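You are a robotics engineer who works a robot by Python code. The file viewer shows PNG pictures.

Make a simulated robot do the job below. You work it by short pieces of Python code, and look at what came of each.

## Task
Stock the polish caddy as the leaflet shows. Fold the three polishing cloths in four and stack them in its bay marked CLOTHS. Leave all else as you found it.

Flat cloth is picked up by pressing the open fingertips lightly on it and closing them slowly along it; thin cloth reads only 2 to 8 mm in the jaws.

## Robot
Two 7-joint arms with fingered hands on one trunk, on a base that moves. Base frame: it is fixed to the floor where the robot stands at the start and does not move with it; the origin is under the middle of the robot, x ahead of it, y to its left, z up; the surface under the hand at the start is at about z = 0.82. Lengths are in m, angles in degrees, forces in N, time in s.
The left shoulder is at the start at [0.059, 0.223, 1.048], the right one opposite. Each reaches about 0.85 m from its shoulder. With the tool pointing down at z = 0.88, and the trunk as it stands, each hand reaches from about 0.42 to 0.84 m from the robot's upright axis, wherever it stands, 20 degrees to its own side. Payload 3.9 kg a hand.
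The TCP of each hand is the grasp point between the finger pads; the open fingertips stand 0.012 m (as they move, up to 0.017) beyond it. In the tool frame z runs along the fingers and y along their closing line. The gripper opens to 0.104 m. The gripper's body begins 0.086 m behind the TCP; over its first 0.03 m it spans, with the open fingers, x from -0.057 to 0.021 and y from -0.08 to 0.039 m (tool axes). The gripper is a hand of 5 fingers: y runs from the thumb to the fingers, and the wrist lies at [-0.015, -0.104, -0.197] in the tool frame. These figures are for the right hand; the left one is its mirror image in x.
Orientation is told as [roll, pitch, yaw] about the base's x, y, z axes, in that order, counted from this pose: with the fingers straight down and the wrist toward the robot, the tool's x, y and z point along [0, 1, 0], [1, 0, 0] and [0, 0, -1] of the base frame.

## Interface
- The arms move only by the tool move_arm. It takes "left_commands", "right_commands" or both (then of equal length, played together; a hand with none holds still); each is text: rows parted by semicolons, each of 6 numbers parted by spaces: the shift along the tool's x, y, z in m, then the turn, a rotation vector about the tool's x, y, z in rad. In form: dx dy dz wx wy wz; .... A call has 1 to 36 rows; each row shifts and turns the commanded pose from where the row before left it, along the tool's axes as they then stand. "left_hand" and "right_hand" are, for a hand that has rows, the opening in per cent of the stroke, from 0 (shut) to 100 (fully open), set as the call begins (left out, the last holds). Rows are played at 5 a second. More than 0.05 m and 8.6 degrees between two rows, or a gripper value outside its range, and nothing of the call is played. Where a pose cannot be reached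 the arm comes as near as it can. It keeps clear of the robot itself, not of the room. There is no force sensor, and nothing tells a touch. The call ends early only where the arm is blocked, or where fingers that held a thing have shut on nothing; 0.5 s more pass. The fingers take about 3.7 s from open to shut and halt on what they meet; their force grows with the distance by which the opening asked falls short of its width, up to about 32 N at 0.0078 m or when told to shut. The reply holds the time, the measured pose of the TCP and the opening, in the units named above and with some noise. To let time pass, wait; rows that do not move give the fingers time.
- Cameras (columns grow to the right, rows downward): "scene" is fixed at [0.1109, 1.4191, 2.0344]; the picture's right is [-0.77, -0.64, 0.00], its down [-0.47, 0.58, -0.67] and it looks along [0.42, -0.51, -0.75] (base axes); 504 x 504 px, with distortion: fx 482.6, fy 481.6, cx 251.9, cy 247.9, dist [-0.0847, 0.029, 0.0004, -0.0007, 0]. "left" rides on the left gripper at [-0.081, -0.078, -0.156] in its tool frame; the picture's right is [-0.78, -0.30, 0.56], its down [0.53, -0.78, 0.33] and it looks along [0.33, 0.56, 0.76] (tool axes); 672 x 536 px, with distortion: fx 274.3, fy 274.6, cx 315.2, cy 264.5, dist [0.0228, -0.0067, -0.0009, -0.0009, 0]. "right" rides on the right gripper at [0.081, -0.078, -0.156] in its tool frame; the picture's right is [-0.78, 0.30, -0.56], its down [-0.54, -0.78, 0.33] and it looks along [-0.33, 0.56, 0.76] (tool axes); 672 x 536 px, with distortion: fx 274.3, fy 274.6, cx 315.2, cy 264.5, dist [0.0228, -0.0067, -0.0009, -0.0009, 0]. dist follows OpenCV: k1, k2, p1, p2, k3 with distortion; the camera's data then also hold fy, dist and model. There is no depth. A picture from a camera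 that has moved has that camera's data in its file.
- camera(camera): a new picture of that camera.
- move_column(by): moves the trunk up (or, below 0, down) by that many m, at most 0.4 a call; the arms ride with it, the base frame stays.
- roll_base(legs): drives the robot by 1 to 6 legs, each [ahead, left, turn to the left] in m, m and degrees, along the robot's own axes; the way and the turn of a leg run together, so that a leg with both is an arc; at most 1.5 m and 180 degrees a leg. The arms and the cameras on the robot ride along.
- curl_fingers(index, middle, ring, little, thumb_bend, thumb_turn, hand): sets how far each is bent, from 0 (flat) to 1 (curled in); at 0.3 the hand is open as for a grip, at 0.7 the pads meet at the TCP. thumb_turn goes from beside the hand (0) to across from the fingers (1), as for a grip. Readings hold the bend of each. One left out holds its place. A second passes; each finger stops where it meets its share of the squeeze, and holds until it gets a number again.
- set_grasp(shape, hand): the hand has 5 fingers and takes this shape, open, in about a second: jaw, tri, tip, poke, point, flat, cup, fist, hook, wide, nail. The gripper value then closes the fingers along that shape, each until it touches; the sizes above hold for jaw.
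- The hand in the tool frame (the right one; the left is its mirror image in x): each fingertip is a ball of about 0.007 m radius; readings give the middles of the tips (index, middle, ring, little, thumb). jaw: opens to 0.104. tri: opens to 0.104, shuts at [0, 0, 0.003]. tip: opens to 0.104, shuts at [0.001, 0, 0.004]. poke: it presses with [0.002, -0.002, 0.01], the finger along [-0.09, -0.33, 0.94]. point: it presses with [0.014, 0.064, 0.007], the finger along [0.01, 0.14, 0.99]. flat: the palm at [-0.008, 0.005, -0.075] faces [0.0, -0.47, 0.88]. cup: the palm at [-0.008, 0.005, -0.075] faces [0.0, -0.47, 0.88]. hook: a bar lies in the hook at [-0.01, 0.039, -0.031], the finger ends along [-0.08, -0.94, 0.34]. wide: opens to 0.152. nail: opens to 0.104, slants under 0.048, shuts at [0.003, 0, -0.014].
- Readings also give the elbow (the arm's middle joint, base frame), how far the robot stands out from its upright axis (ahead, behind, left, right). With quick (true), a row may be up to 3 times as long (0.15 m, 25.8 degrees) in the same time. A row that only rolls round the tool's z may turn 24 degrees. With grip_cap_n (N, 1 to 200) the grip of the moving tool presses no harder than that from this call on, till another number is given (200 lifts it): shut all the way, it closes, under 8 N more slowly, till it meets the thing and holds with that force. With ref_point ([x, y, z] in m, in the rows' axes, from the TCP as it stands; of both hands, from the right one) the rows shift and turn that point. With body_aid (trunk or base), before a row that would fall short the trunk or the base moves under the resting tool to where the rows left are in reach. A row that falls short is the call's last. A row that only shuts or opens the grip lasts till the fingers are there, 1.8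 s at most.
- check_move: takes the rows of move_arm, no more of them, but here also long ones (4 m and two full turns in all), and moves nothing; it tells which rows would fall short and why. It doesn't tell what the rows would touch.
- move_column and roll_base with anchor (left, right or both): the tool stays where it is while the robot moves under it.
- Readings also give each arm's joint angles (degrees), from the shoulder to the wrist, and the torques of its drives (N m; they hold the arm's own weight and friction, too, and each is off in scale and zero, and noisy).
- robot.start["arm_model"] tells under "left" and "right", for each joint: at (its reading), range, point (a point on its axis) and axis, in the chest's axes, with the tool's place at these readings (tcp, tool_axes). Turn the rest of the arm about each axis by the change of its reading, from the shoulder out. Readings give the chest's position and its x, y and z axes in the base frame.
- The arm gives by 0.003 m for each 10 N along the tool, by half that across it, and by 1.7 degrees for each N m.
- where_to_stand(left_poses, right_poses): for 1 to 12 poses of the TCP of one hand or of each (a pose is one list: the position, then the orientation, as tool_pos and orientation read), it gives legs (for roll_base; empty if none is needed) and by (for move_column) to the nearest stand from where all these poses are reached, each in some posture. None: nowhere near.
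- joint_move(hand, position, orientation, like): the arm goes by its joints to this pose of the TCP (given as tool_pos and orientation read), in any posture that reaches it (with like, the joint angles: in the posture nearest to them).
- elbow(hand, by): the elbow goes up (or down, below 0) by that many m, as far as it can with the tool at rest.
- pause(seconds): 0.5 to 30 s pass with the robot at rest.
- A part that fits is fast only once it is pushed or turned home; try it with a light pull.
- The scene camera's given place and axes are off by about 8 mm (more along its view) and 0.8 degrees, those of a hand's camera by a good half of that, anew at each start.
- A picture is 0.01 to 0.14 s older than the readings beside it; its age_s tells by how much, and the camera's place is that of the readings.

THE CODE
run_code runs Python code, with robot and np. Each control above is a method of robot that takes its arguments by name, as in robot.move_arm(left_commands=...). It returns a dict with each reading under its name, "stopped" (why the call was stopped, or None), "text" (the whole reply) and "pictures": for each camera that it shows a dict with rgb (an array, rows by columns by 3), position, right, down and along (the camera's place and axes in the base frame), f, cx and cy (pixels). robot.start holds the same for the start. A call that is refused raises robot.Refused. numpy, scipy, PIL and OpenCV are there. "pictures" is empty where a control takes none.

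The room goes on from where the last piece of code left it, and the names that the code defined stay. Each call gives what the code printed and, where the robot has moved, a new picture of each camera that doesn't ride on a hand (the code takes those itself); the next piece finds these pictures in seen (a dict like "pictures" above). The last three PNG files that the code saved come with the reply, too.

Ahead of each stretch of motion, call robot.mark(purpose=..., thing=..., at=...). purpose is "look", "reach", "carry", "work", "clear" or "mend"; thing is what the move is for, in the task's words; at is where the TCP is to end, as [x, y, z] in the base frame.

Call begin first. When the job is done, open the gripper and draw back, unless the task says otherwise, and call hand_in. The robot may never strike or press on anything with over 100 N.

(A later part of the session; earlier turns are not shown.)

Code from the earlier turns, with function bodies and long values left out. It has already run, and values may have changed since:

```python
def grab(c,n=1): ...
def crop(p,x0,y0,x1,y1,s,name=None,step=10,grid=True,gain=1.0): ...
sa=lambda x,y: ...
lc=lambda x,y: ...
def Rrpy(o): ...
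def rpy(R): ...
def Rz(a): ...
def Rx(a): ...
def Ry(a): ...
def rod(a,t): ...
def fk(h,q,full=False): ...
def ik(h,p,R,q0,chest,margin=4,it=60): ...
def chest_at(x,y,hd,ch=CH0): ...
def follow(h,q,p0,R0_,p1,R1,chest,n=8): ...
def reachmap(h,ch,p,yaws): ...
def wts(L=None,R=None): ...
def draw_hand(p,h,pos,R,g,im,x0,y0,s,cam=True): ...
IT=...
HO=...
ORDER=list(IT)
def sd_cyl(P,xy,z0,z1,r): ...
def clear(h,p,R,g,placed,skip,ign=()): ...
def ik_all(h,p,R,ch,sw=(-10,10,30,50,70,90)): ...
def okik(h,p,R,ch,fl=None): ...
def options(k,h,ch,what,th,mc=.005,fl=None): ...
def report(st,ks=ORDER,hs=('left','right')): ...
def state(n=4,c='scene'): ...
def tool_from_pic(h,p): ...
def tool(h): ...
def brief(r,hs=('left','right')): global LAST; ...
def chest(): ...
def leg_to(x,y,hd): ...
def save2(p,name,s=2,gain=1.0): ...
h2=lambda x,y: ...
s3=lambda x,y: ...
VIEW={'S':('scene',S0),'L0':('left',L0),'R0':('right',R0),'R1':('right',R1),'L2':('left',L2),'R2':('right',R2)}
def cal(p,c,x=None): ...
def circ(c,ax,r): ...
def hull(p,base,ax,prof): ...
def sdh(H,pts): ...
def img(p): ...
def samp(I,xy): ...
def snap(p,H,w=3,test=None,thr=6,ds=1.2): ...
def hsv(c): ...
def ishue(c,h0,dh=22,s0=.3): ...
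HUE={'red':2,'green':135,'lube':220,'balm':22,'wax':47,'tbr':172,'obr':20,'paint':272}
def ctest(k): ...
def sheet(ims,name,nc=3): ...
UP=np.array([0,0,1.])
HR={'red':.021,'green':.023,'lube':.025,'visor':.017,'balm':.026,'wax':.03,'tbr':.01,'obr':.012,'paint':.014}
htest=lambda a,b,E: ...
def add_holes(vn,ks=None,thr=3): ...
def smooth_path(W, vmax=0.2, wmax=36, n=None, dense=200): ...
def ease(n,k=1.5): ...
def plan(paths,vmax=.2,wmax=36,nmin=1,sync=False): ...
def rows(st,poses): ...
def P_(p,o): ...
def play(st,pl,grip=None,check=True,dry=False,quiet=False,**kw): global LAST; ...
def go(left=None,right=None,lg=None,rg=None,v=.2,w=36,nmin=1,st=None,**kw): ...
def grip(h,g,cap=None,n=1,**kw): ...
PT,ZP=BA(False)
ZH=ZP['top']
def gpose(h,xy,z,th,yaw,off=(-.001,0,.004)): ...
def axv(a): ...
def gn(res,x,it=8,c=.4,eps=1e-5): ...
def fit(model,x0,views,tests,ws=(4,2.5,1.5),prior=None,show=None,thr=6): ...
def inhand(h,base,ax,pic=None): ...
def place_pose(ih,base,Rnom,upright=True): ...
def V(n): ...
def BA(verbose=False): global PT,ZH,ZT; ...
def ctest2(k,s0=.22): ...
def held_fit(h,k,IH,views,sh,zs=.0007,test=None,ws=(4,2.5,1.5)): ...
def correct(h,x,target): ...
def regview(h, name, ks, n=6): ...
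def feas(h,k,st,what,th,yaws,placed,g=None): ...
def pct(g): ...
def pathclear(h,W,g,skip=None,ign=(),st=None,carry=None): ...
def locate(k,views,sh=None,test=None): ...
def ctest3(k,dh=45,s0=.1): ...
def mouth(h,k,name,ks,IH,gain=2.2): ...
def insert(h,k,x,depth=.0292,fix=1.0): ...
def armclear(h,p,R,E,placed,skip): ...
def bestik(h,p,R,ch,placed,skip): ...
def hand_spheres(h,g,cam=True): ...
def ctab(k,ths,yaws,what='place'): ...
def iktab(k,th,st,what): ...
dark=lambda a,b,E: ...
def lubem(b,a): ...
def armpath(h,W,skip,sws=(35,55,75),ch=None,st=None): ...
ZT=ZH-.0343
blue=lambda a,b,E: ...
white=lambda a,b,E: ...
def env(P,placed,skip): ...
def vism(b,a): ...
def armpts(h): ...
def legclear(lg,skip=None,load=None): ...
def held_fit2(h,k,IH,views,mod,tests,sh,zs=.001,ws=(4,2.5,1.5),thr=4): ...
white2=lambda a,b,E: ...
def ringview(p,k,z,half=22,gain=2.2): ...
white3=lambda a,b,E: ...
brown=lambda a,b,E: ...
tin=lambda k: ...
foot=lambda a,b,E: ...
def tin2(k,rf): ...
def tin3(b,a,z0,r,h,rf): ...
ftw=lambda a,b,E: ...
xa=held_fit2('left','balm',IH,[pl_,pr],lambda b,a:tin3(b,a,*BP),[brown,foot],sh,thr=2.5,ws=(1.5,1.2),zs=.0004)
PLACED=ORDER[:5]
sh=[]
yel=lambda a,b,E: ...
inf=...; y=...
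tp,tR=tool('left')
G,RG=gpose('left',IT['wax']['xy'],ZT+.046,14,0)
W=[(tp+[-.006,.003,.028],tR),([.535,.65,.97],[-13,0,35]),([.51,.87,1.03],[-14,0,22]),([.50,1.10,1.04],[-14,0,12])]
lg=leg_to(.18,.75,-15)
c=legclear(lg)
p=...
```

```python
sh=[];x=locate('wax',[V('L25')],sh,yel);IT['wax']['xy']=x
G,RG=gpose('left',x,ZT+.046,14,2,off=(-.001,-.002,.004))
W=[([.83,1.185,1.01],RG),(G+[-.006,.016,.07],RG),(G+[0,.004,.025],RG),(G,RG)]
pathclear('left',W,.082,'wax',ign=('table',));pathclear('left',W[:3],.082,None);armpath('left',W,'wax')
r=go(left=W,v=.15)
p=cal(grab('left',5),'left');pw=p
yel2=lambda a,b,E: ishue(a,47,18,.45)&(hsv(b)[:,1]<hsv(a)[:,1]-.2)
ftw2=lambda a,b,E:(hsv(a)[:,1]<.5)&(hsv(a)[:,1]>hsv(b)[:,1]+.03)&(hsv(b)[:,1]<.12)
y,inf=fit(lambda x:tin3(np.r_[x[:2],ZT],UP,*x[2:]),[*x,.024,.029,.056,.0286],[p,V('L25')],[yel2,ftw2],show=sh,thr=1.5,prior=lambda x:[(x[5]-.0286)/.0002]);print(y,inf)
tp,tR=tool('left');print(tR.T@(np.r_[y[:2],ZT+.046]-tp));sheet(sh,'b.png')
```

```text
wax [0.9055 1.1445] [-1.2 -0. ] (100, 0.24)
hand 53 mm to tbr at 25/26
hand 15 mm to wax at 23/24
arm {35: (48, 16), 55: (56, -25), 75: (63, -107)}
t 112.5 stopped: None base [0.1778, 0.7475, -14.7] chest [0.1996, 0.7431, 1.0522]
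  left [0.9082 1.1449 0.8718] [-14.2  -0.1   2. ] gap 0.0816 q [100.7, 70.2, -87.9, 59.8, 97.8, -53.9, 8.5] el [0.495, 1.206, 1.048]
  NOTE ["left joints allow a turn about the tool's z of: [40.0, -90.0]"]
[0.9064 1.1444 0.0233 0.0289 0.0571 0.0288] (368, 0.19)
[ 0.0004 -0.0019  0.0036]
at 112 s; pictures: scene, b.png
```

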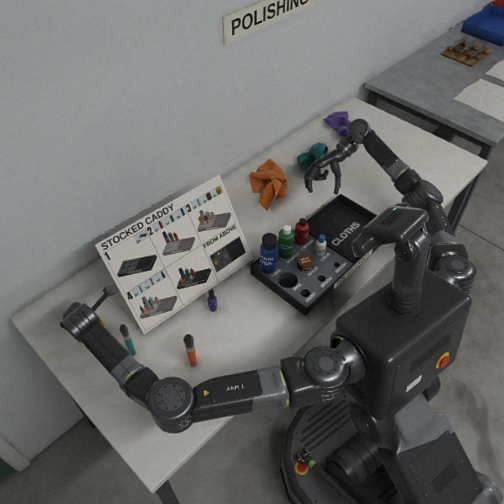

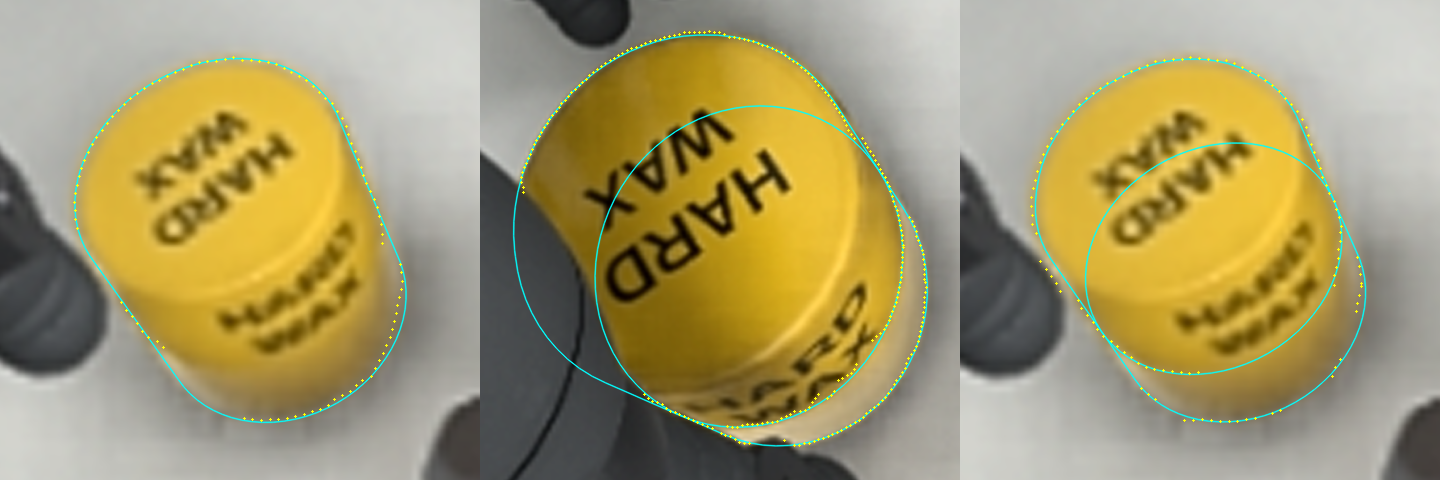

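```python
WP=y[2:].copy();WP[3]=.0286
r=grip('left',0,cap=10)
p=cal(grab('left',5),'left');sh=[]
x5,inf=fit(lambda x:tin3(np.r_[x[:2],ZT],axv(x[2:4]),*WP),[*y[:2],0,0],[p],[yel2,ftw2],show=sh,thr=1.5,ws=(6,4,2,1.5),prior=lambda x:x[2:4]/.03);print(x5,inf);sheet(sh,'b.png')
IH=inhand('left',np.r_[x5[:2],ZT],axv(x5[2:4]))
tp,tR=tool('left')
W=[(tp+[-.002,.006,.04],tR),([.865,1.19,.99],tR),([.76,1.20,1.03],[-14,0,8]),([.69,1.13,1.035],[-14,0,14])]
pathclear('left',W,.058,'wax',carry=IH,ign=('table',));armpath('left',W,'wax')
robot.mark(purpose='carry',thing='hard wax tin',at=[*HO['wax'].tolist(),.876])
r=go(left=W,v=.17)
lg=leg_to(.035,.59,-3);c=legclear(lg,'wax',('left',IH))
if c>.02: r=robot.roll_base(legs=[lg]);brief(r)
```

```text
t 114.6 stopped: None base [0.1777, 0.7475, -14.7] chest [0.1997, 0.7432, 1.0522]
  left [0.9085 1.1448 0.8717] [-14.2  -0.1   2. ] gap 0.0493 q [100.7, 70.2, -87.9, 59.8, 97.8, -53.9, 8.5] el [0.495, 1.206, 1.048]
  NOTE ["left joints allow a turn about the tool's z of: [40.0, -90.0]"]
  tips [[-0.0081, 0.0289, 0.004], [0.0085, 0.0306, 0.0041], [0.0252, -0.0068, -0.0612], [0.0353, -0.0083, -0.0668], [0.0001, -0.0352, 0.0032]] bend [0.53, 0.52, 0.99, 1.0, 0.5, 1.0]
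[ 0.9048  1.1443 -0.0015  0.0077] (200, 0.11)
hand 56 mm to tbr at 0/32; load 42 mm to tbr at 19
arm {35: (56, 10), 55: (64, -13), 75: (71, -91)}
t 117.7 stopped: None base [0.1778, 0.7475, -14.7] chest [0.1984, 0.7433, 1.0528]
  left [0.6897 1.1302 1.0354] [-13.9  -0.   13.8] gap 0.0484 q [122.2, 97.4, -74.4, 110.0, 84.9, -90.2, 43.8] el [0.354, 1.271, 1.043]
  NOTE ["left joints allow a turn about the tool's z of: [120.0, -40.0]"]
leg [-0.1171, -0.1779, 11.7] clear (np.float64(0.045102591844563056), 'obr', np.float64(0.33))
t 119.5 stopped: None base [0.0321, 0.5969, -3.5] chest [0.0572, 0.5934, 1.0527]
  left [0.4619 1.0707 1.0342] [-14.    0.2  25.3] gap 0.0484 q [122.2, 97.3, -74.4, 109.7, 85.0, -90.2, 43.6] el [0.103, 1.139, 1.043]
  right [0.6057 0.3074 0.9501] [38.   0.3 45.2] gap 0.0687 q [91.4, 38.8, -54.7, 47.5, 115.2, -96.8, -21.4] el [0.333, 0.158, 1.019]
at 119 s; pictures: scene, b.png
```

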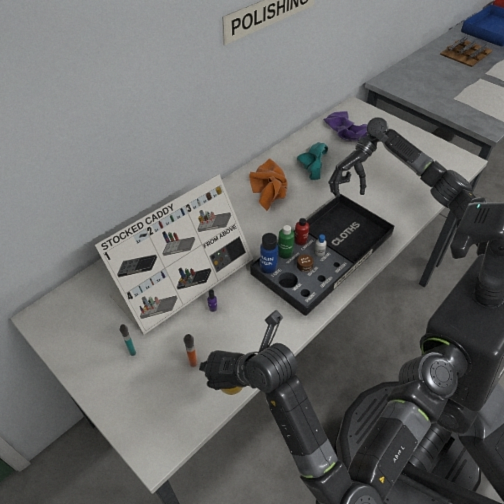

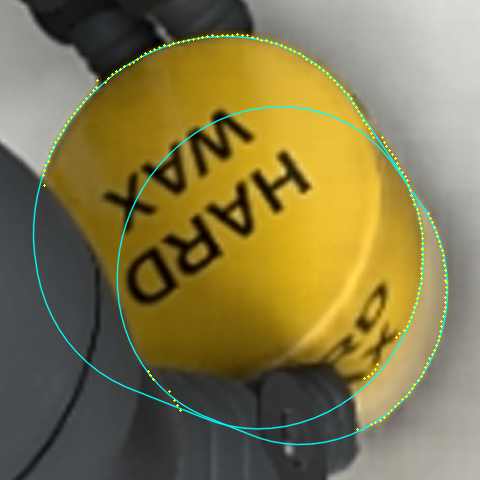

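```python
T,RT=place_pose(IH,np.r_[HO['wax'],ZH+.007],Rrpy([-14,0,42]),False)
W=[([.52,.86,.985],[-14,0,35]),([.555,.715,.95],RT),(T+[-.008,.01,.016],RT),(T,RT)]
pathclear('left',W,.055,'wax',carry=IH);print(clear('left',T-[0,0,.037],RT,.07,PLACED,'wax',('caddy',)));go(left=W+[(T-[0,0,.037],RT)],dry=True)
r=go(left=W,v=.18)
pl_=regview('left','L26',['tbr','obr']);pr=regview('right','R26',['tbr','obr','paint']);sh=[]
foot2=lambda a,b,E:(a.mean(1)>b.mean(1)+12)&(hsv(a)[:,1]>.1)&(hsv(a)[:,1]<.6)&(b.mean(1)<70)
xa=held_fit2('left','wax',IH,[pl_,pr],lambda b,a:tin3(b,a,*WP),[yel2,foot2],sh,thr=2.5,ws=(4,2,1.5),zs=.0005);sheet(sh+ringview(pl_,'wax',xa[2],52),'b.png',2)
```

```text
hand 16 mm to lube at 39/40; load 18 mm to caddy at 36
(np.float64(0.014897485810181264), 'lube')
in reach, rows 14
t 123.5 stopped: None base [0.0319, 0.5967, -3.5] chest [0.0575, 0.5897, 1.0522]
  left [0.5876 0.666  0.9141] [-14.1  -0.2  42.1] gap 0.0484 q [111.4, 29.7, -93.0, 108.9, 61.9, -99.8, 126.0] el [0.404, 0.939, 1.103]
  NOTE ["left joints allow a turn about the tool's z of: [270.0, -60.0]"]
reg [0, 73] 0.54 [-0.6  1.7  0. ] [ 0.07  0.02 -0.04]
reg [23, 24, 24] 0.1 [0.  0.2 0.1] [ 0.03 -0.02  0.  ]
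foot-hole mm [-2.6 -0.9  6.4] tilt deg [-0.4  1.6] moved [-1.9 -0.4 -1.7] (273, 0.19) [0.1 0.1 0.1 3.1 2.8]
at 124 s; pictures: scene, b.png
```

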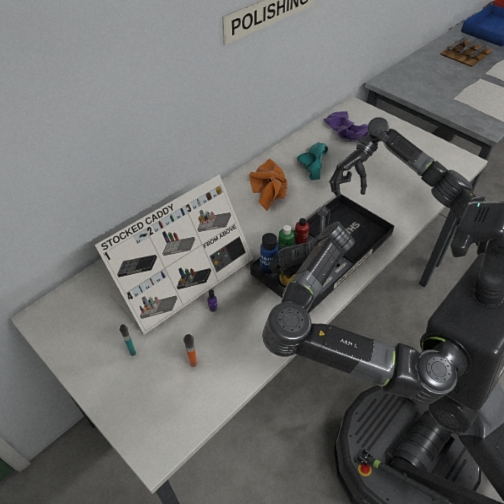

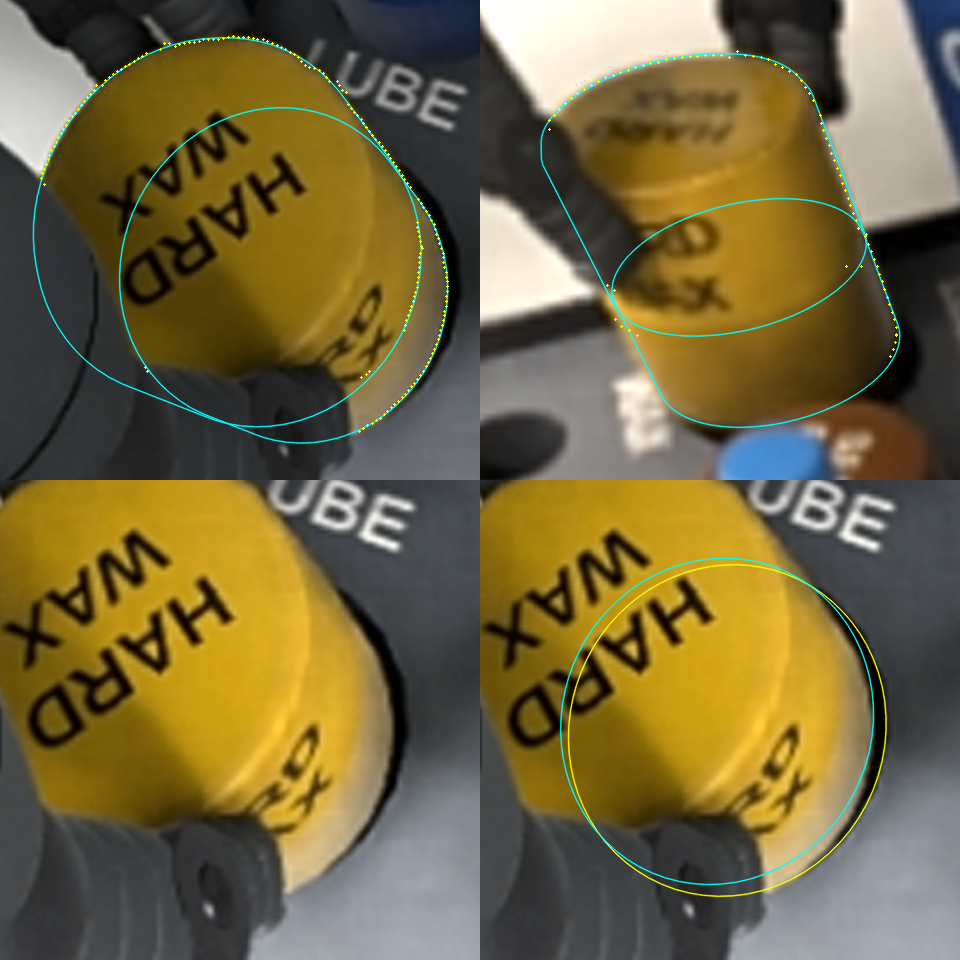

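```python
T,RT,IH=correct('left',xa,np.r_[HO['wax'],ZH+.0018])
r=go(left=[(T,RT)],v=.03,nmin=2)
sh=[];pl_=regview('left','L27',['obr']);pr=regview('right','R27',['tbr','obr','paint'])
xa=held_fit2('left','wax',IH,[pl_,pr],lambda b,a:tin3(b,a,*WP),[yel2,foot2],sh,thr=2.5,ws=(1.5,1.2),zs=.0005);sheet(sh+ringview(pl_,'wax',xa[2],52),'b.png',2)
```

```text
t 124.5 stopped: None base [0.0319, 0.5967, -3.5] chest [0.0575, 0.5896, 1.0522]
  left [0.5897 0.6649 0.909 ] [-12.5  -0.8  42.1] gap 0.0484 q [111.2, 28.4, -93.7, 107.5, 61.8, -100.5, 125.1] el [0.407, 0.932, 1.103]
  NOTE ["left joints allow a turn about the tool's z of: [270.0, -60.0]"]
reg [76] 0.46 [-0.6  1.7  0.2] [ 0.06  0.02 -0.04]
reg [23, 24, 24] 0.1 [-0.   0.1  0.1] [ 0.03 -0.01  0.  ]
foot-hole mm [-0.8 -0.3  1.2] tilt deg [-0.2 -0.5] moved [ 0.2  0.3 -0. ] (265, 0.12) [0.1 0.1 0.1 3.1 2.8]
at 125 s; pictures: scene, b.png
```

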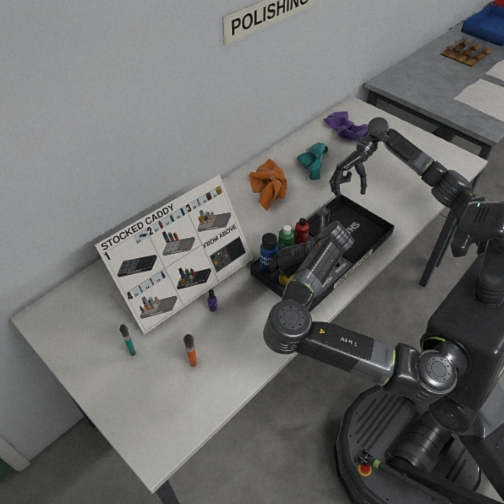

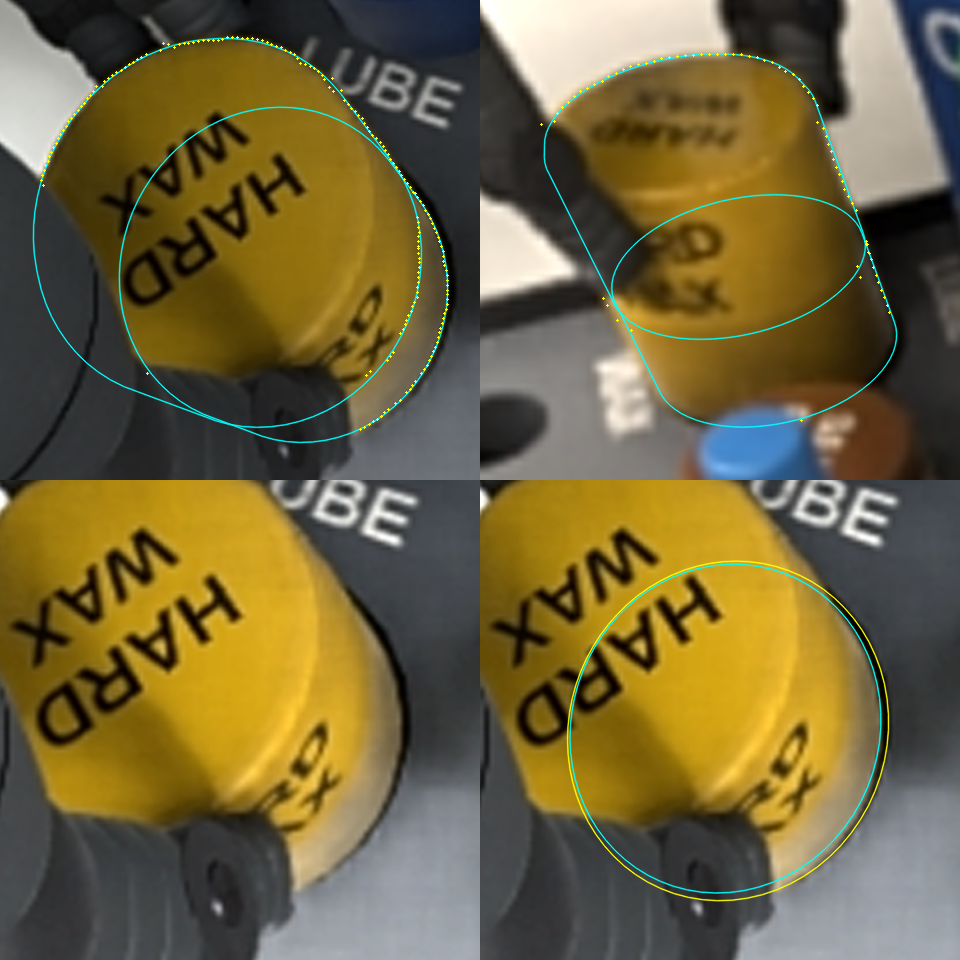

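```python
xa[2]+=.0006
insert('left','wax',xa,depth=.029)
p=grab('right',3);crop(p,100,90,320,280,4,'c.png',grid=False,gain=1.8);
```

```text
t 126.3 stopped: None base [0.0319, 0.5967, -3.5] chest [0.0576, 0.5896, 1.0522]
  left [0.5914 0.6652 0.8786] [-12.5  -0.8  42.1] gap 0.0484 q [107.9, 28.4, -95.3, 107.8, 58.4, -98.9, 126.6] el [0.409, 0.932, 1.085]
  NOTE ["left joints allow a turn about the tool's z of: [90.0, -60.0]"]
dtq [ 0.17  0.58  0.09  0.84 -0.04  0.12  0.03] short mm [0.9 0.  0.5]
at 126 s; pictures: scene, b.png, c.png
```

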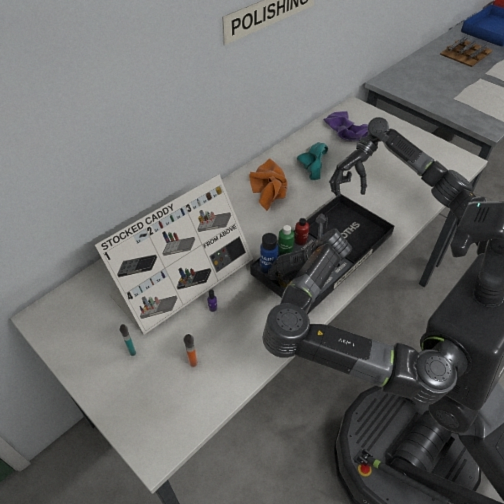

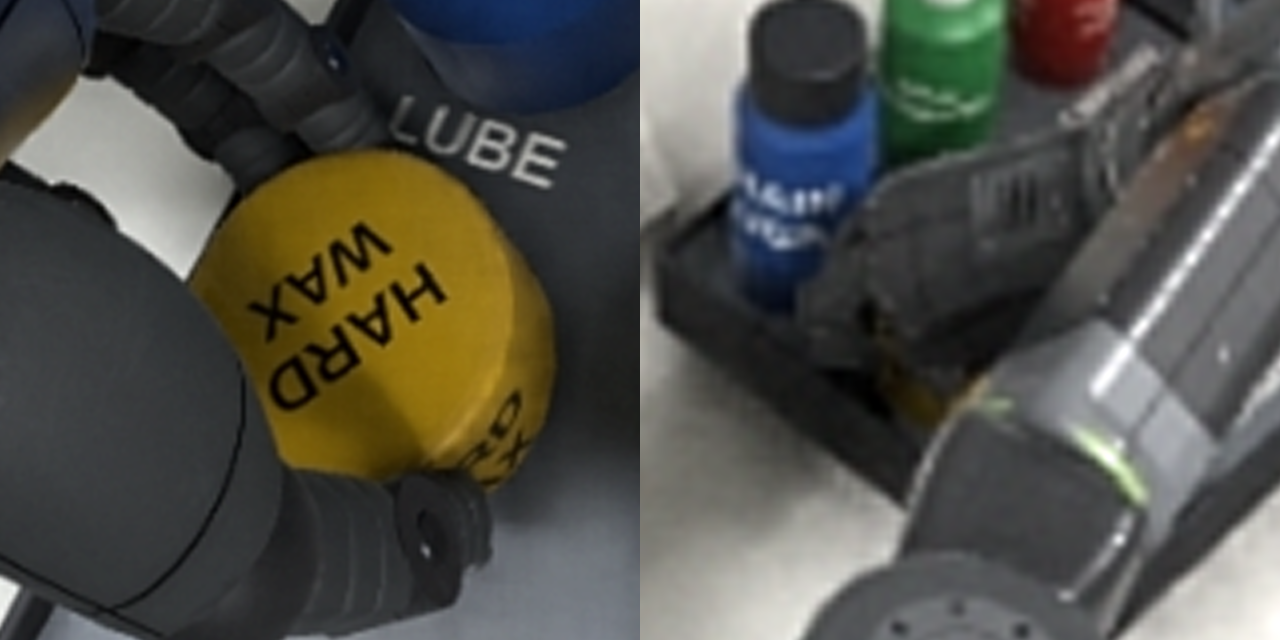

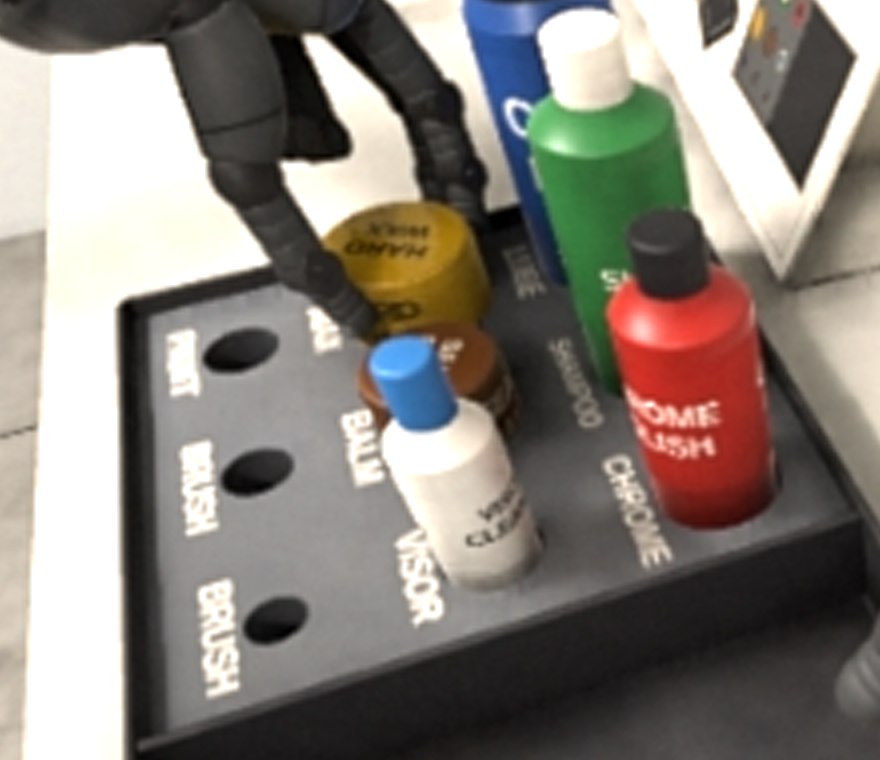

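```python
PLACED=ORDER[:6];sh=[]
steel=lambda a,b,E:np.ones(len(a),bool)
for k,vs,r0 in (('tbr',['L22','L25','L13'],.0085),('obr',['L22','L25','L8'],.011),('paint',['L15','R11','L20'],.013)):
    y,inf=fit(lambda x:[(np.r_[x[:2],ZT],UP,[(0,x[2]),(x[3],x[2])])],[*IT[k]['xy'],r0,.075 if k!='paint' else .045],[V(v) for v in vs],[ctest3(k,25,.25)],show=sh,thr=3);print(k,y,inf,HR[k])
    IT[k].update(xy=y[:2],r=y[2],prof=[(0,y[2]),(y[3],y[2])])
sheet(sh,'b.png')
IT['tbr']['gz']=IT['obr']['gz']=.088;IT['paint']['gz']=.072
for k in ORDER[6:]: ctab(k,(5,13),range(-70,41,10))
ctab('tbr',(13,),range(-70,71,10),'pick')
for st in [(.12,.68,-5),(.1,.66,-10),(.1,.7,-15),(.08,.68,-20),(.13,.62,0)]:
    print(st,' | '.join('%s %s>%s'%(k,iktab(k,10,st,'pick'),iktab(k,10,st,'place')) for k in ORDER[6:]))
```

```text
tbr [0.7824 1.1205 0.0084 0.0703] (177, 0.3) 0.009840402664065639
obr [0.63   1.0352 0.0111 0.0375] (182, 0.36) 0.012226176066354483
paint [0.7099 0.867  0.0134 0.0473] (246, 0.27) 0.014214932909028335
tbr place      -70  -60  -50  -40  -30  -20  -10    0   10   20   30   40
      th   5    9   11   16   13    8    6    8    8    9   12   17   24
      th  13    2    6   12    9    6    5    8    9   11   15   21   27
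obr place      -70  -60  -50  -40  -30  -20  -10    0   10   20   30   40
      th   5    7   15   24   32   32   32   33   34   33   34   35   33
      th  13   11   20   29   31   31   31   32   33   34   35   36   37
paint place      -70  -60  -50  -40  -30  -20  -10    0   10   20   30   40
      th   5    4   12   13   11   10   10   11   12   12   12   14   16
      th  13    9   15   12   10    9    9   10   12   13   13   14   16
tbr pick      -70  -60  -50  -40  -30  -20  -10    0   10   20   30   40   50   60   70
      th  13   35   34   35   38   40   44   51   56   60   64   68   73   72   67   63
(0.12, 0.68, -5) tbr (-30, 90)>(-110, -10) | obr (-100, 70)>(-110, -10) | paint (-110, 50)>(-110, 0)
(0.1, 0.66, -10) tbr (-20, 90)>(-110, -10) | obr (-100, 70)>(-110, -10) | paint (-110, 60)>(-110, 0)
(0.1, 0.7, -15) tbr (-30, 90)>(-110, -10) | obr (-110, 70)>(-110, -10) | paint (-110, 50)>(-110, 0)
(0.08, 0.68, -20) tbr (-20, 90)>(-110, -10) | obr (-100, 40)>(-110, -10) | paint (-110, 60)>(-110, -30)
(0.13, 0.62, 0) tbr (-10, 90)>(-110, -10) | obr (-90, 80)>(-110, 0) | paint (-100, 60)>(-110, 10)
at 126 s; pictures: b.png
```

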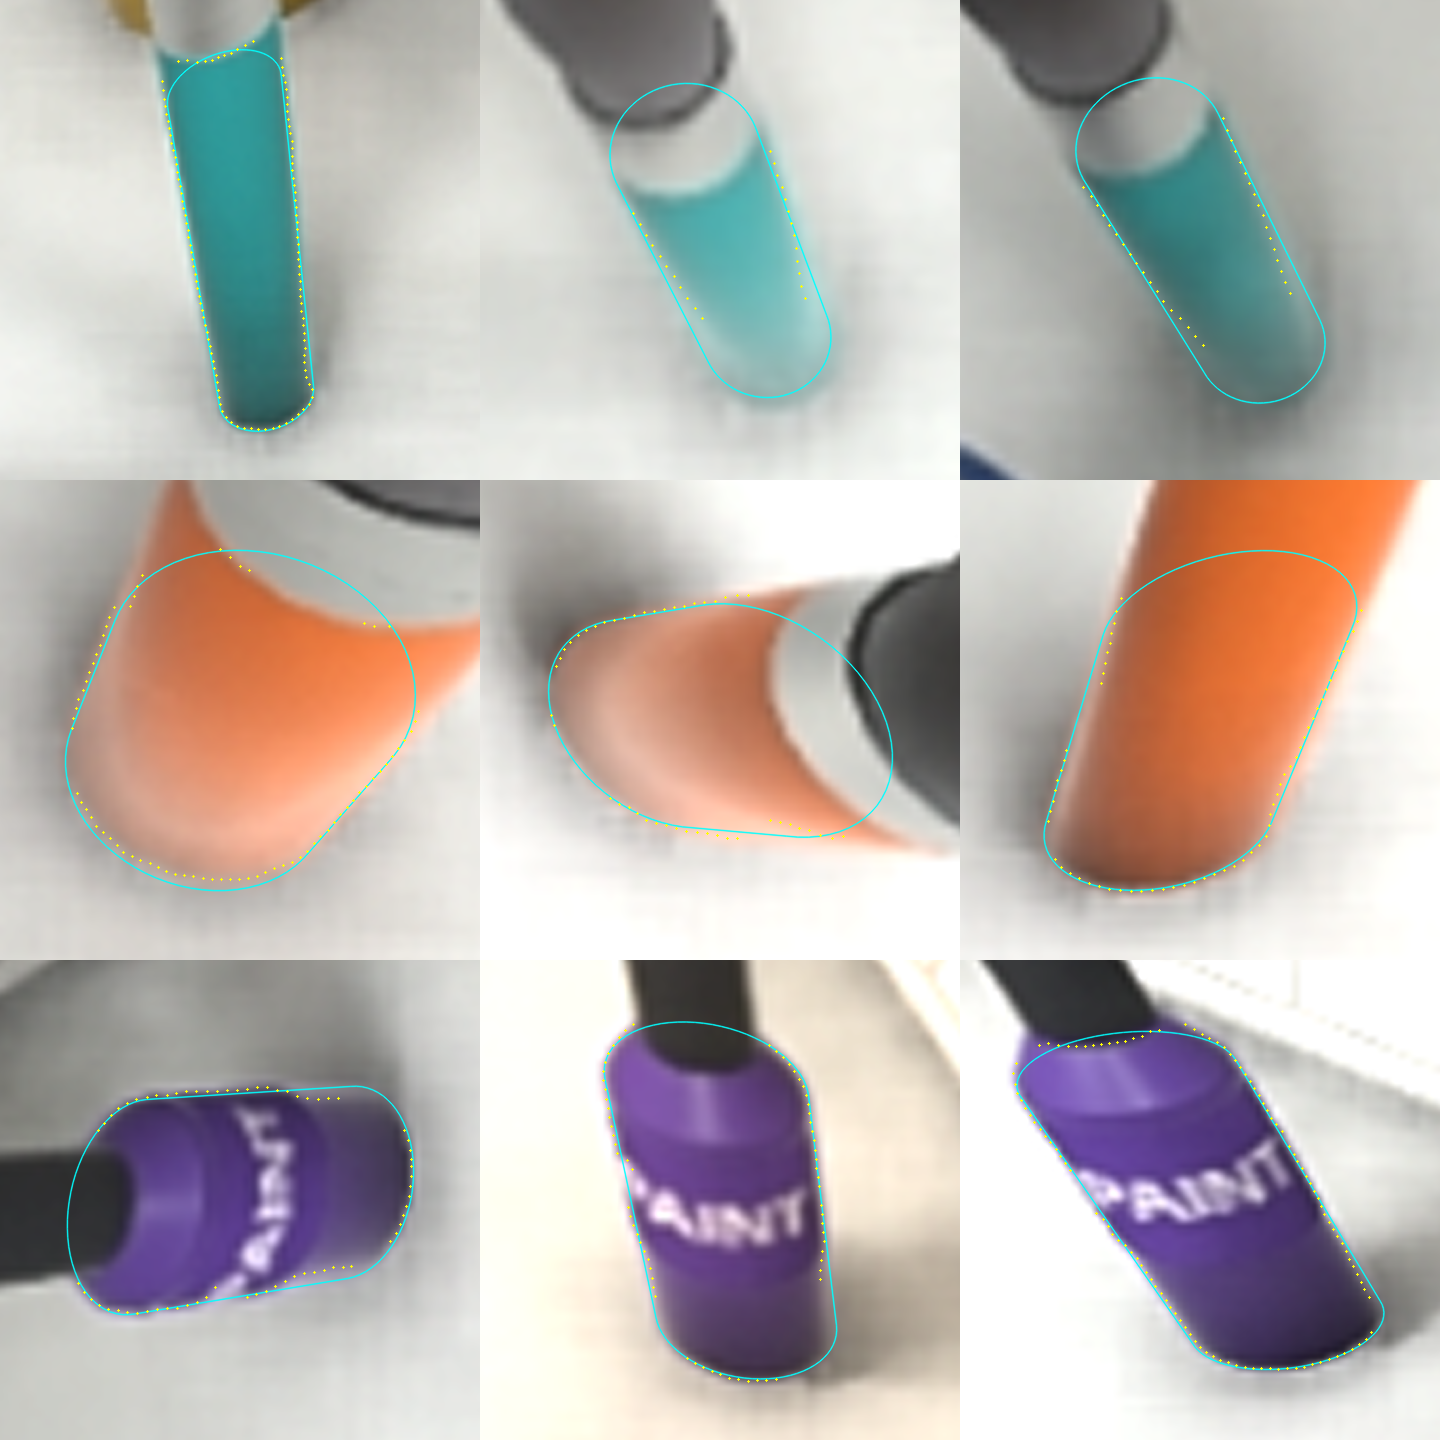

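```python
IT['tbr'].update(prof=[(0,.0081),(.081,.0087)],gz=.09,r=.0087);IT['obr'].update(prof=[(0,.0108),(.081,.0114)],gz=.09,r=.0114);IT['paint'].update(prof=[(0,.013),(.047,.0133)],gz=.072)
tp,tR=tool('left')
robot.mark(purpose='clear',thing='hard wax tin',at=(tp+[-.01,.005,.04]).tolist())
r=grip('left',pct(.07))
G,RG=gpose('left',IT['tbr']['xy'],ZT+.09,8,10)
robot.mark(purpose='reach',thing='teal brush',at=G.tolist())
W=[(tp+[-.005,.004,.03],tR),([.55,.735,.975],[-12,0,36]),([.55,.92,1.03],[-10,0,24]),([.585,1.11,1.03],[-8,0,17])]
pathclear('left',W[1:],.07,st=P_(*W[0]))
r=go(left=W)
lg=leg_to(.11,.66,-10);c=legclear(lg)
if c>.025:
    r=robot.roll_base(legs=[lg]);brief(r)
    W=[(G+[-.025,.012,.092],RG),(G+[-.002,.008,.062],RG)]
    pathclear('left',W,.05)
    r=go(left=W,lg=pct(.046),v=.13)
    p=grab('left',5);VIEW['L28']=('left',p);save2(p,'a.png')
```

```text
t 127.8 stopped: None base [0.0319, 0.5967, -3.5] chest [0.0574, 0.5896, 1.0522]
  left [0.591  0.6659 0.8786] [-12.5  -0.8  42.1] gap 0.0724 q [107.9, 28.6, -95.3, 107.9, 58.4, -98.9, 126.6] el [0.409, 0.933, 1.085]
  NOTE ["left joints allow a turn about the tool's z of: [90.0, -60.0]"]
  tips [[-0.0088, 0.0419, 0.0035], [0.008, 0.0419, 0.0045], [0.0251, -0.0084, -0.0571], [0.0368, -0.0084, -0.0626], [-0.0002, -0.0429, 0.0029]] bend [0.43, 0.43, 0.96, 0.97, 0.42, 0.99]
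hand 19 mm to wax at 0/43
t 131.5 stopped: None base [0.0319, 0.5967, -3.5] chest [0.0555, 0.5916, 1.0549]
  left [0.5852 1.1107 1.0295] [-8.2 -0.2 16.9] gap 0.0721 q [118.2, 78.5, -79.5, 80.3, 81.6, -81.3, 23.5] el [0.203, 1.123, 1.079]
  NOTE ["left joints allow a turn about the tool's z of: [80.0, -110.0]"]
leg [0.0702, 0.0721, -6.5] clear (np.float64(0.057314682846340094), 'tbr', np.float64(1.0))
t 133.4 stopped: None base [0.1164, 0.6571, -10.0] chest [0.1323, 0.6524, 1.055]
  left [0.7163 1.1097 1.0305] [-8.1 -0.2 10.6] gap 0.0722 q [118.3, 78.4, -79.5, 80.2, 81.6, -81.5, 23.4] el [0.339, 1.164, 1.079]
  right [0.6456 0.3072 0.9511] [38.   0.1 38.8] gap 0.0687 q [91.0, 39.0, -54.7, 47.8, 115.2, -96.6, -21.5] el [0.359, 0.19, 1.02]
hand 17 mm to tbr at 9/10
t 135.7 stopped: None base [0.1164, 0.6571, -10.0] chest [0.1331, 0.6525, 1.0549]
  left [0.7807 1.1261 0.9783] [-8.1  0.  10. ] gap 0.0451 q [110.3, 70.7, -80.2, 64.5, 83.0, -71.4, 15.6] el [0.381, 1.143, 1.076]
  NOTE ["left joints allow a turn about the tool's z of: [50.0, -90.0]"]
at 136 s; pictures: scene, a.png
```

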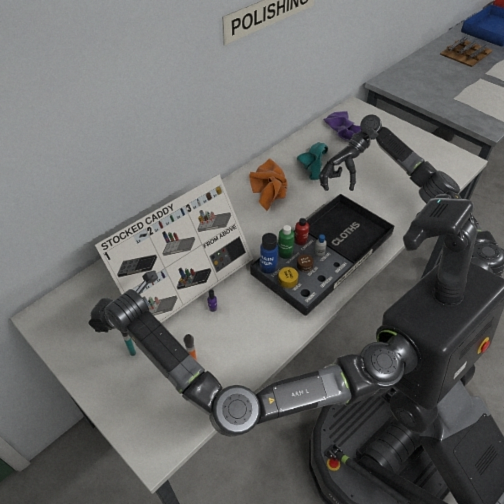

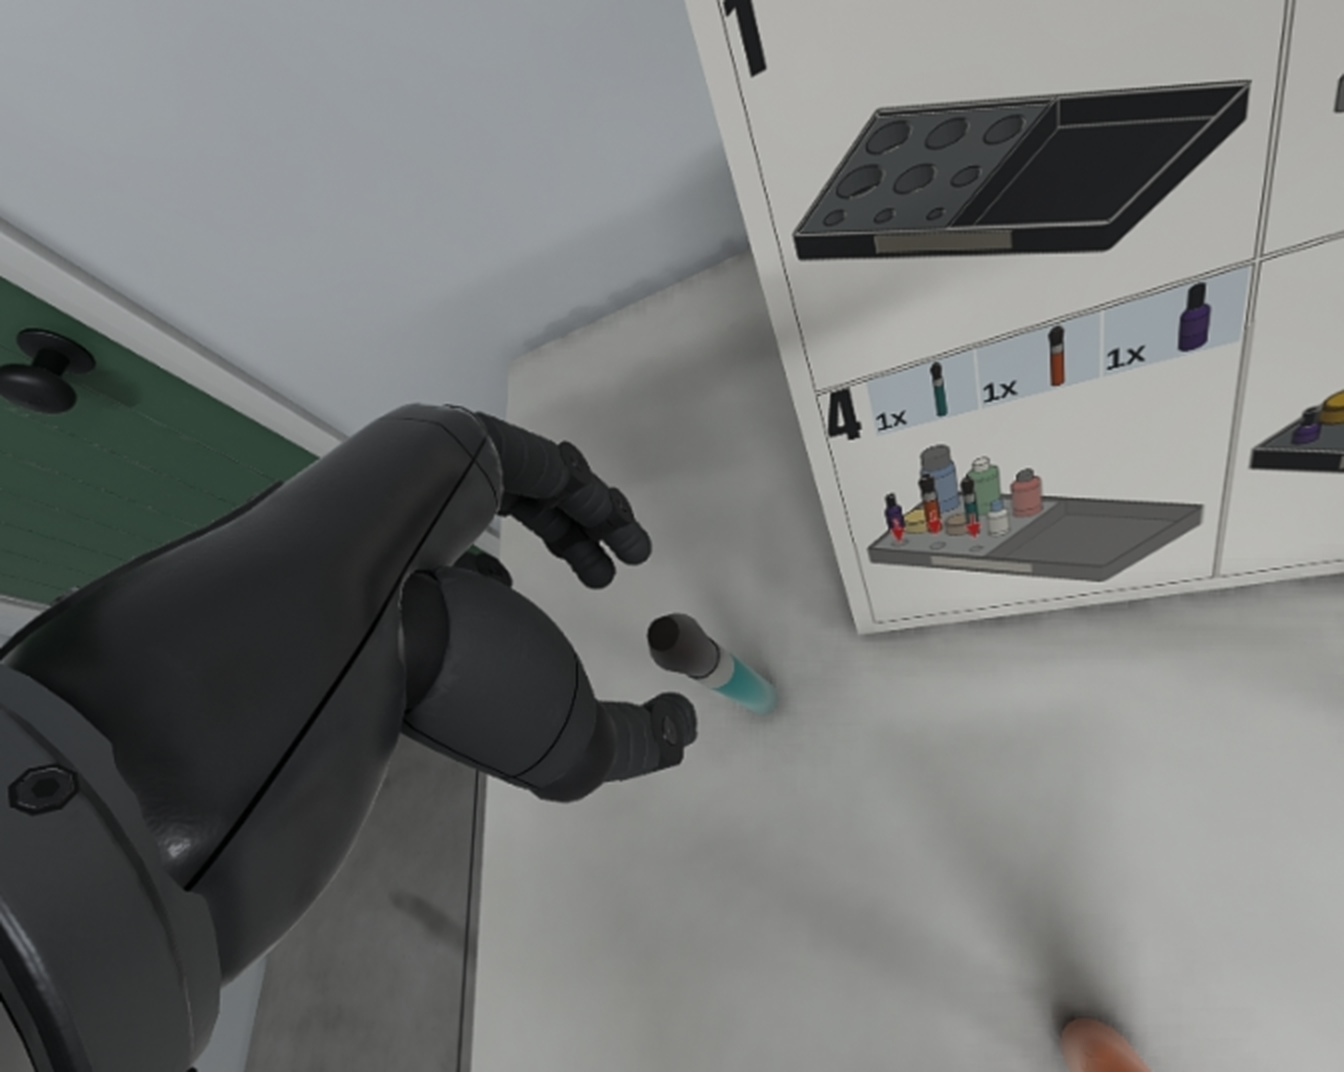

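```python
def brm(k): return lambda b,a:[(b,a,IT[k]['prof']),(b,a,IT[k]['br'])]
darkb=lambda a,b,E:(a.max(1)<95)&(hsv(a)[:,1]<.3)&(b.mean(1)>a.mean(1)+25)&(b.mean(1)>85)
def handle(k): return lambda a,b,E: ishue(a,HUE[k],28,.13)&(hsv(b)[:,1]<hsv(a)[:,1]-.08)&(a.max(1)>30)
def fitbrush(k,vs,sh,r0):
    y,inf=fit(lambda x:[(np.r_[x[:2],ZT],UP,[(0,x[2]),(.081,x[3])]),(np.r_[x[:2],ZT],UP,[(x[4],x[3]),(x[5],x[6]),(x[7],x[8])])],[*IT[k]['xy'],r0-.0005,r0,.1,.123,r0*1.2,.139,r0*.65],[V(v) for v in vs],[handle(k),darkb],show=sh,thr=3,ws=(3,2,1.5),prior=lambda x:[(x[5]-.123)/.005,(x[4]-.1)/.003]);print(k,y,inf)
    IT[k].update(xy=y[:2],prof=[(0,y[2]),(.081,y[3])],br=[(y[4],y[3]),(y[5],y[6]),(y[7],y[8])])
sh=[];fitbrush('tbr',['L28','L22','L25'],sh,.0087)
x,inf=fit(lambda x:brm('tbr')(np.r_[x[:2],ZT],UP),IT['tbr']['xy'],[V('L28')],[handle('tbr'),darkb],thr=3);print(x,inf)
G,RG=gpose('left',x,ZT+.09,8,10,off=(-.0005,-.001,.004))
r=go(left=[(G+[0,.004,.03],RG),(G,RG)],v=.09)
p=cal(grab('left',5),'left')
x,inf=fit(lambda x:brm('tbr')(np.r_[x[:2],ZT],UP),x,[p],[handle('tbr'),darkb],thr=3,show=sh);tp,tR=tool('left');print(x,inf,tR.T@(np.r_[x,ZT+.09]-tp));sheet(sh,'b.png',2)
```

```text
tbr [0.7806 1.1199 0.0081 0.0088 0.105  0.13   0.0105 0.142  0.0058] (480, 0.28)
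[0.7805 1.1195] (139, 0.29)
t 137.2 stopped: None base [0.1164, 0.6571, -10.0] chest [0.1332, 0.6526, 1.0549]
  left [0.7815 1.1196 0.916 ] [-8.2  0.  10.1] gap 0.0451 q [102.1, 73.3, -81.1, 69.3, 83.3, -63.0, 18.7] el [0.37, 1.15, 1.057]
  NOTE ["left joints allow a turn about the tool's z of: [50.0, -100.0]"]
[0.7805 1.1192] (165, 0.2) [ 0.0004 -0.001   0.0038]
at 137 s; pictures: scene, b.png
```

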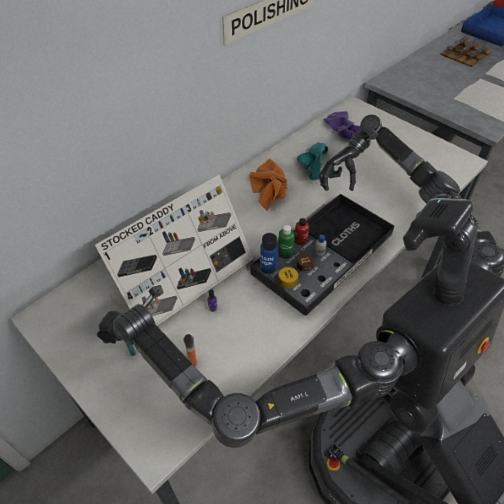

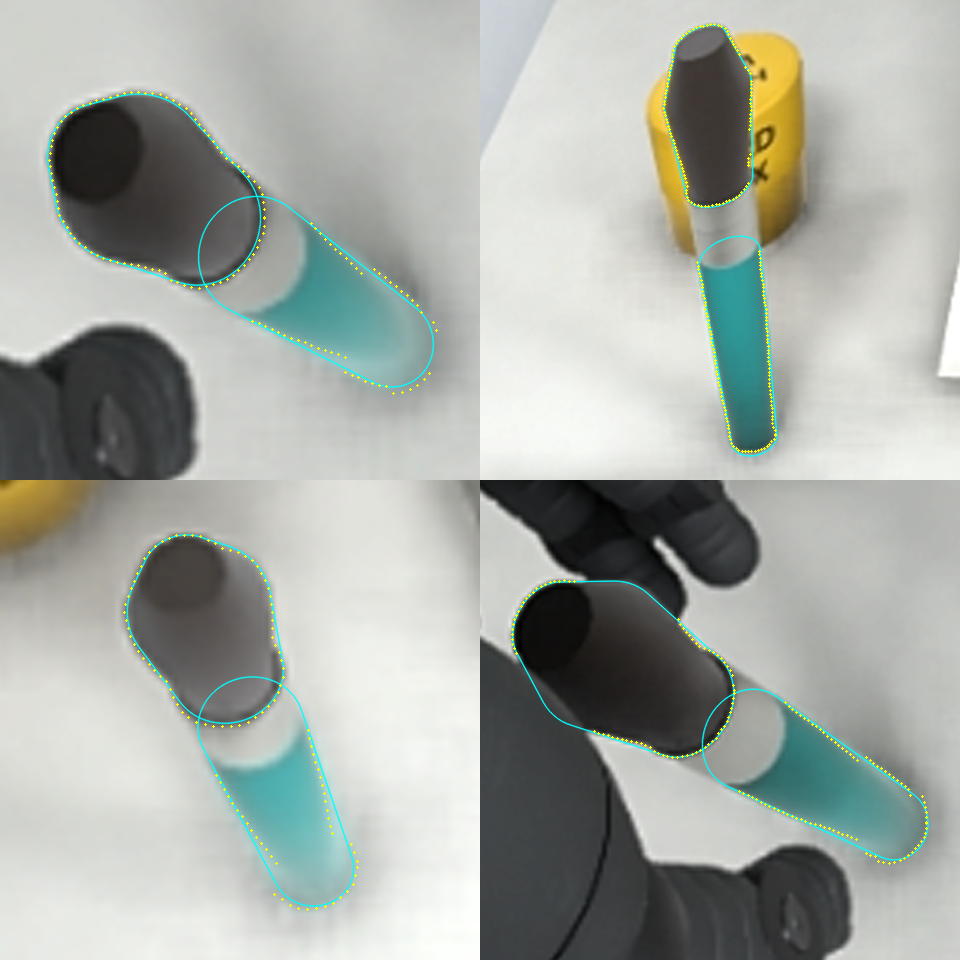

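```python
r=grip('left',0,cap=6)
p=cal(grab('left',5),'left');sh=[]
x5,inf=fit(lambda y:brm('tbr')(np.r_[y[:2],ZT],axv(y[2:4])),[*x,0,0],[p],[handle('tbr'),darkb],thr=3,show=sh,ws=(6,4,2,1.5),prior=lambda y:y[2:4]/.05);print(x5,inf);sh.append(crop(p,260,250,400,390,480/140,grid=False,gain=2));sheet(sh,'b.png')
IH=inhand('left',np.r_[x5[:2],ZT],axv(x5[2:4]))
T,RT=place_pose(IH,np.r_[HO['tbr'],ZH+.007],Rrpy([-8,0,-46]))
tp,tR=tool('left')
W=[(tp+[-.004,0,.04],tR),([.725,1.04,1.02],[-8,0,3]),([.63,.90,1.035],[-8,0,-12]),([.50,.70,1.015],[-8,0,-32]),(T+[-.012,.03,.035],RT),(T+[-.002,.004,.012],RT),(T,RT)]
pathclear('left',W,.018,'tbr',carry=IH);armpath('left',W,'tbr');print(clear('left',T-[0,0,.037],RT,.03,PLACED,'tbr'));go(left=W+[(T-[0,0,.037],RT)],dry=True);
```

```text
t 139.3 stopped: None base [0.1164, 0.6571, -10.0] chest [0.133, 0.6525, 1.0549]
  left [0.7815 1.1195 0.9167] [-8.1 -0.  10.1] gap 0.006 q [102.2, 73.3, -81.1, 69.3, 83.3, -63.0, 18.7] el [0.37, 1.15, 1.057]
  NOTE ["left joints allow a turn about the tool's z of: [50.0, -100.0]"]
  tips [[-0.0092, 0.0092, 0.0039], [0.0083, 0.0139, 0.0053], [0.0245, -0.0067, -0.0596], [0.0355, -0.007, -0.0655], [-0.0009, -0.0124, 0.0046]] bend [0.68, 0.64, 0.98, 0.99, 0.68, 1.0]
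[0.78   1.1164 0.0067 0.0306] (92, 0.29)
hand 37 mm to visor at 66/67; load 21 mm to caddy at 63
arm {35: (4, -16), 55: (61, 1), 75: (89, 10)}
(np.float64(0.01724603491769073), 'visor')
in reach, rows 22
at 139 s; pictures: scene, b.png
```

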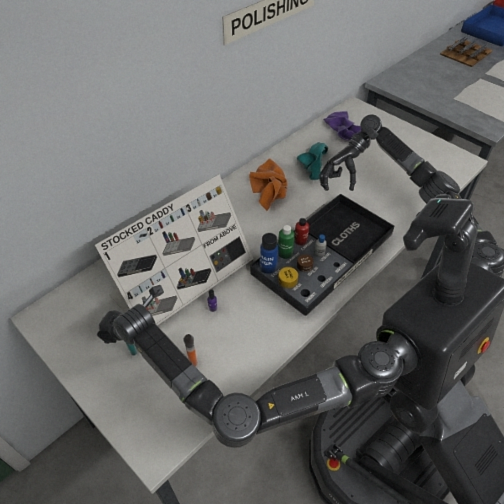

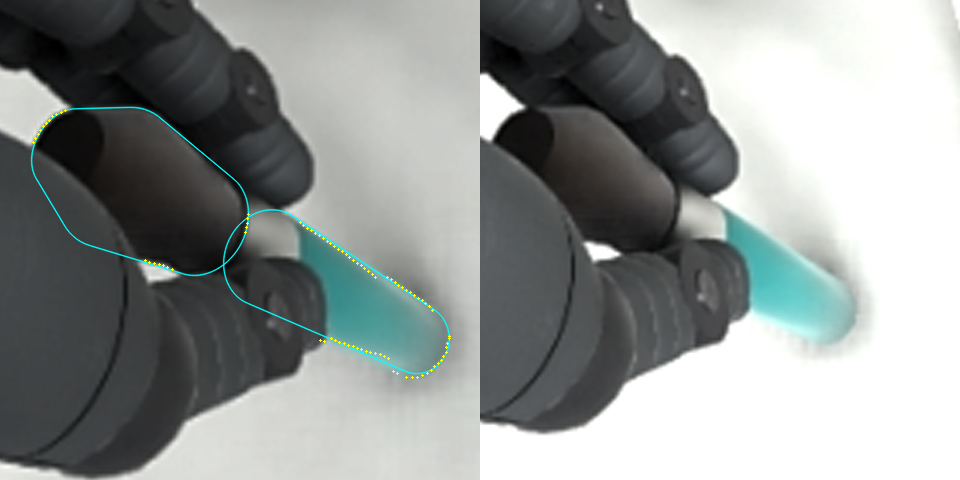

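```python
robot.mark(purpose='carry',thing='teal brush',at=(T-[0,0,.037]).tolist())
r=go(left=W,v=.19)
pl_=regview('left','L29',['obr','paint']);pr=regview('right','R29',['obr','paint']);sh=[]
def handle2(k): return lambda a,b,E: ishue(a,HUE[k],30,.15)&(a.mean(1)>22)&((hsv(b)[:,1]<hsv(a)[:,1]-.1)|(b.max(1)<20)|~ishue(b,HUE[k],30,.15))
xa=held_fit2('left','tbr',IH,[pl_,pr],brm('tbr'),[handle2('tbr'),darkb],sh,thr=2.5,ws=(6,3,2,1.5),zs=.0007);sheet(sh+ringview(pl_,'tbr',xa[2],25),'b.png',2);save2(pl_,'a.png',gain=1.3)
```

```text
t 145.2 stopped: None base [0.1164, 0.6571, -10.0] chest [0.1335, 0.6503, 1.0539]
  left [0.5028 0.5199 0.9543] [ -6.2  -0.4 -45.9] gap 0.0066 q [114.1, 21.9, -84.3, 117.9, 75.5, -71.1, 67.5] el [0.522, 0.916, 1.126]
  NOTE ["left joints allow a turn about the tool's z of: [200.0, -140.0]"]
reg [45, 59] 0.3 [-0.2 -0.8  1.4] [-0.11 -0.01 -0.01]
reg [27, 27] 0.1 [0.  0.3 0.1] [ 0.03 -0.01  0.02]
foot-hole mm [-1.6 -2.4  2. ] tilt deg [1.4 1.8] moved [ 0.  -4.4 -1.2] (241, 0.32) [0.1 0.1 0.3 1.6 2.9]
at 145 s; pictures: scene, b.png, a.png
```

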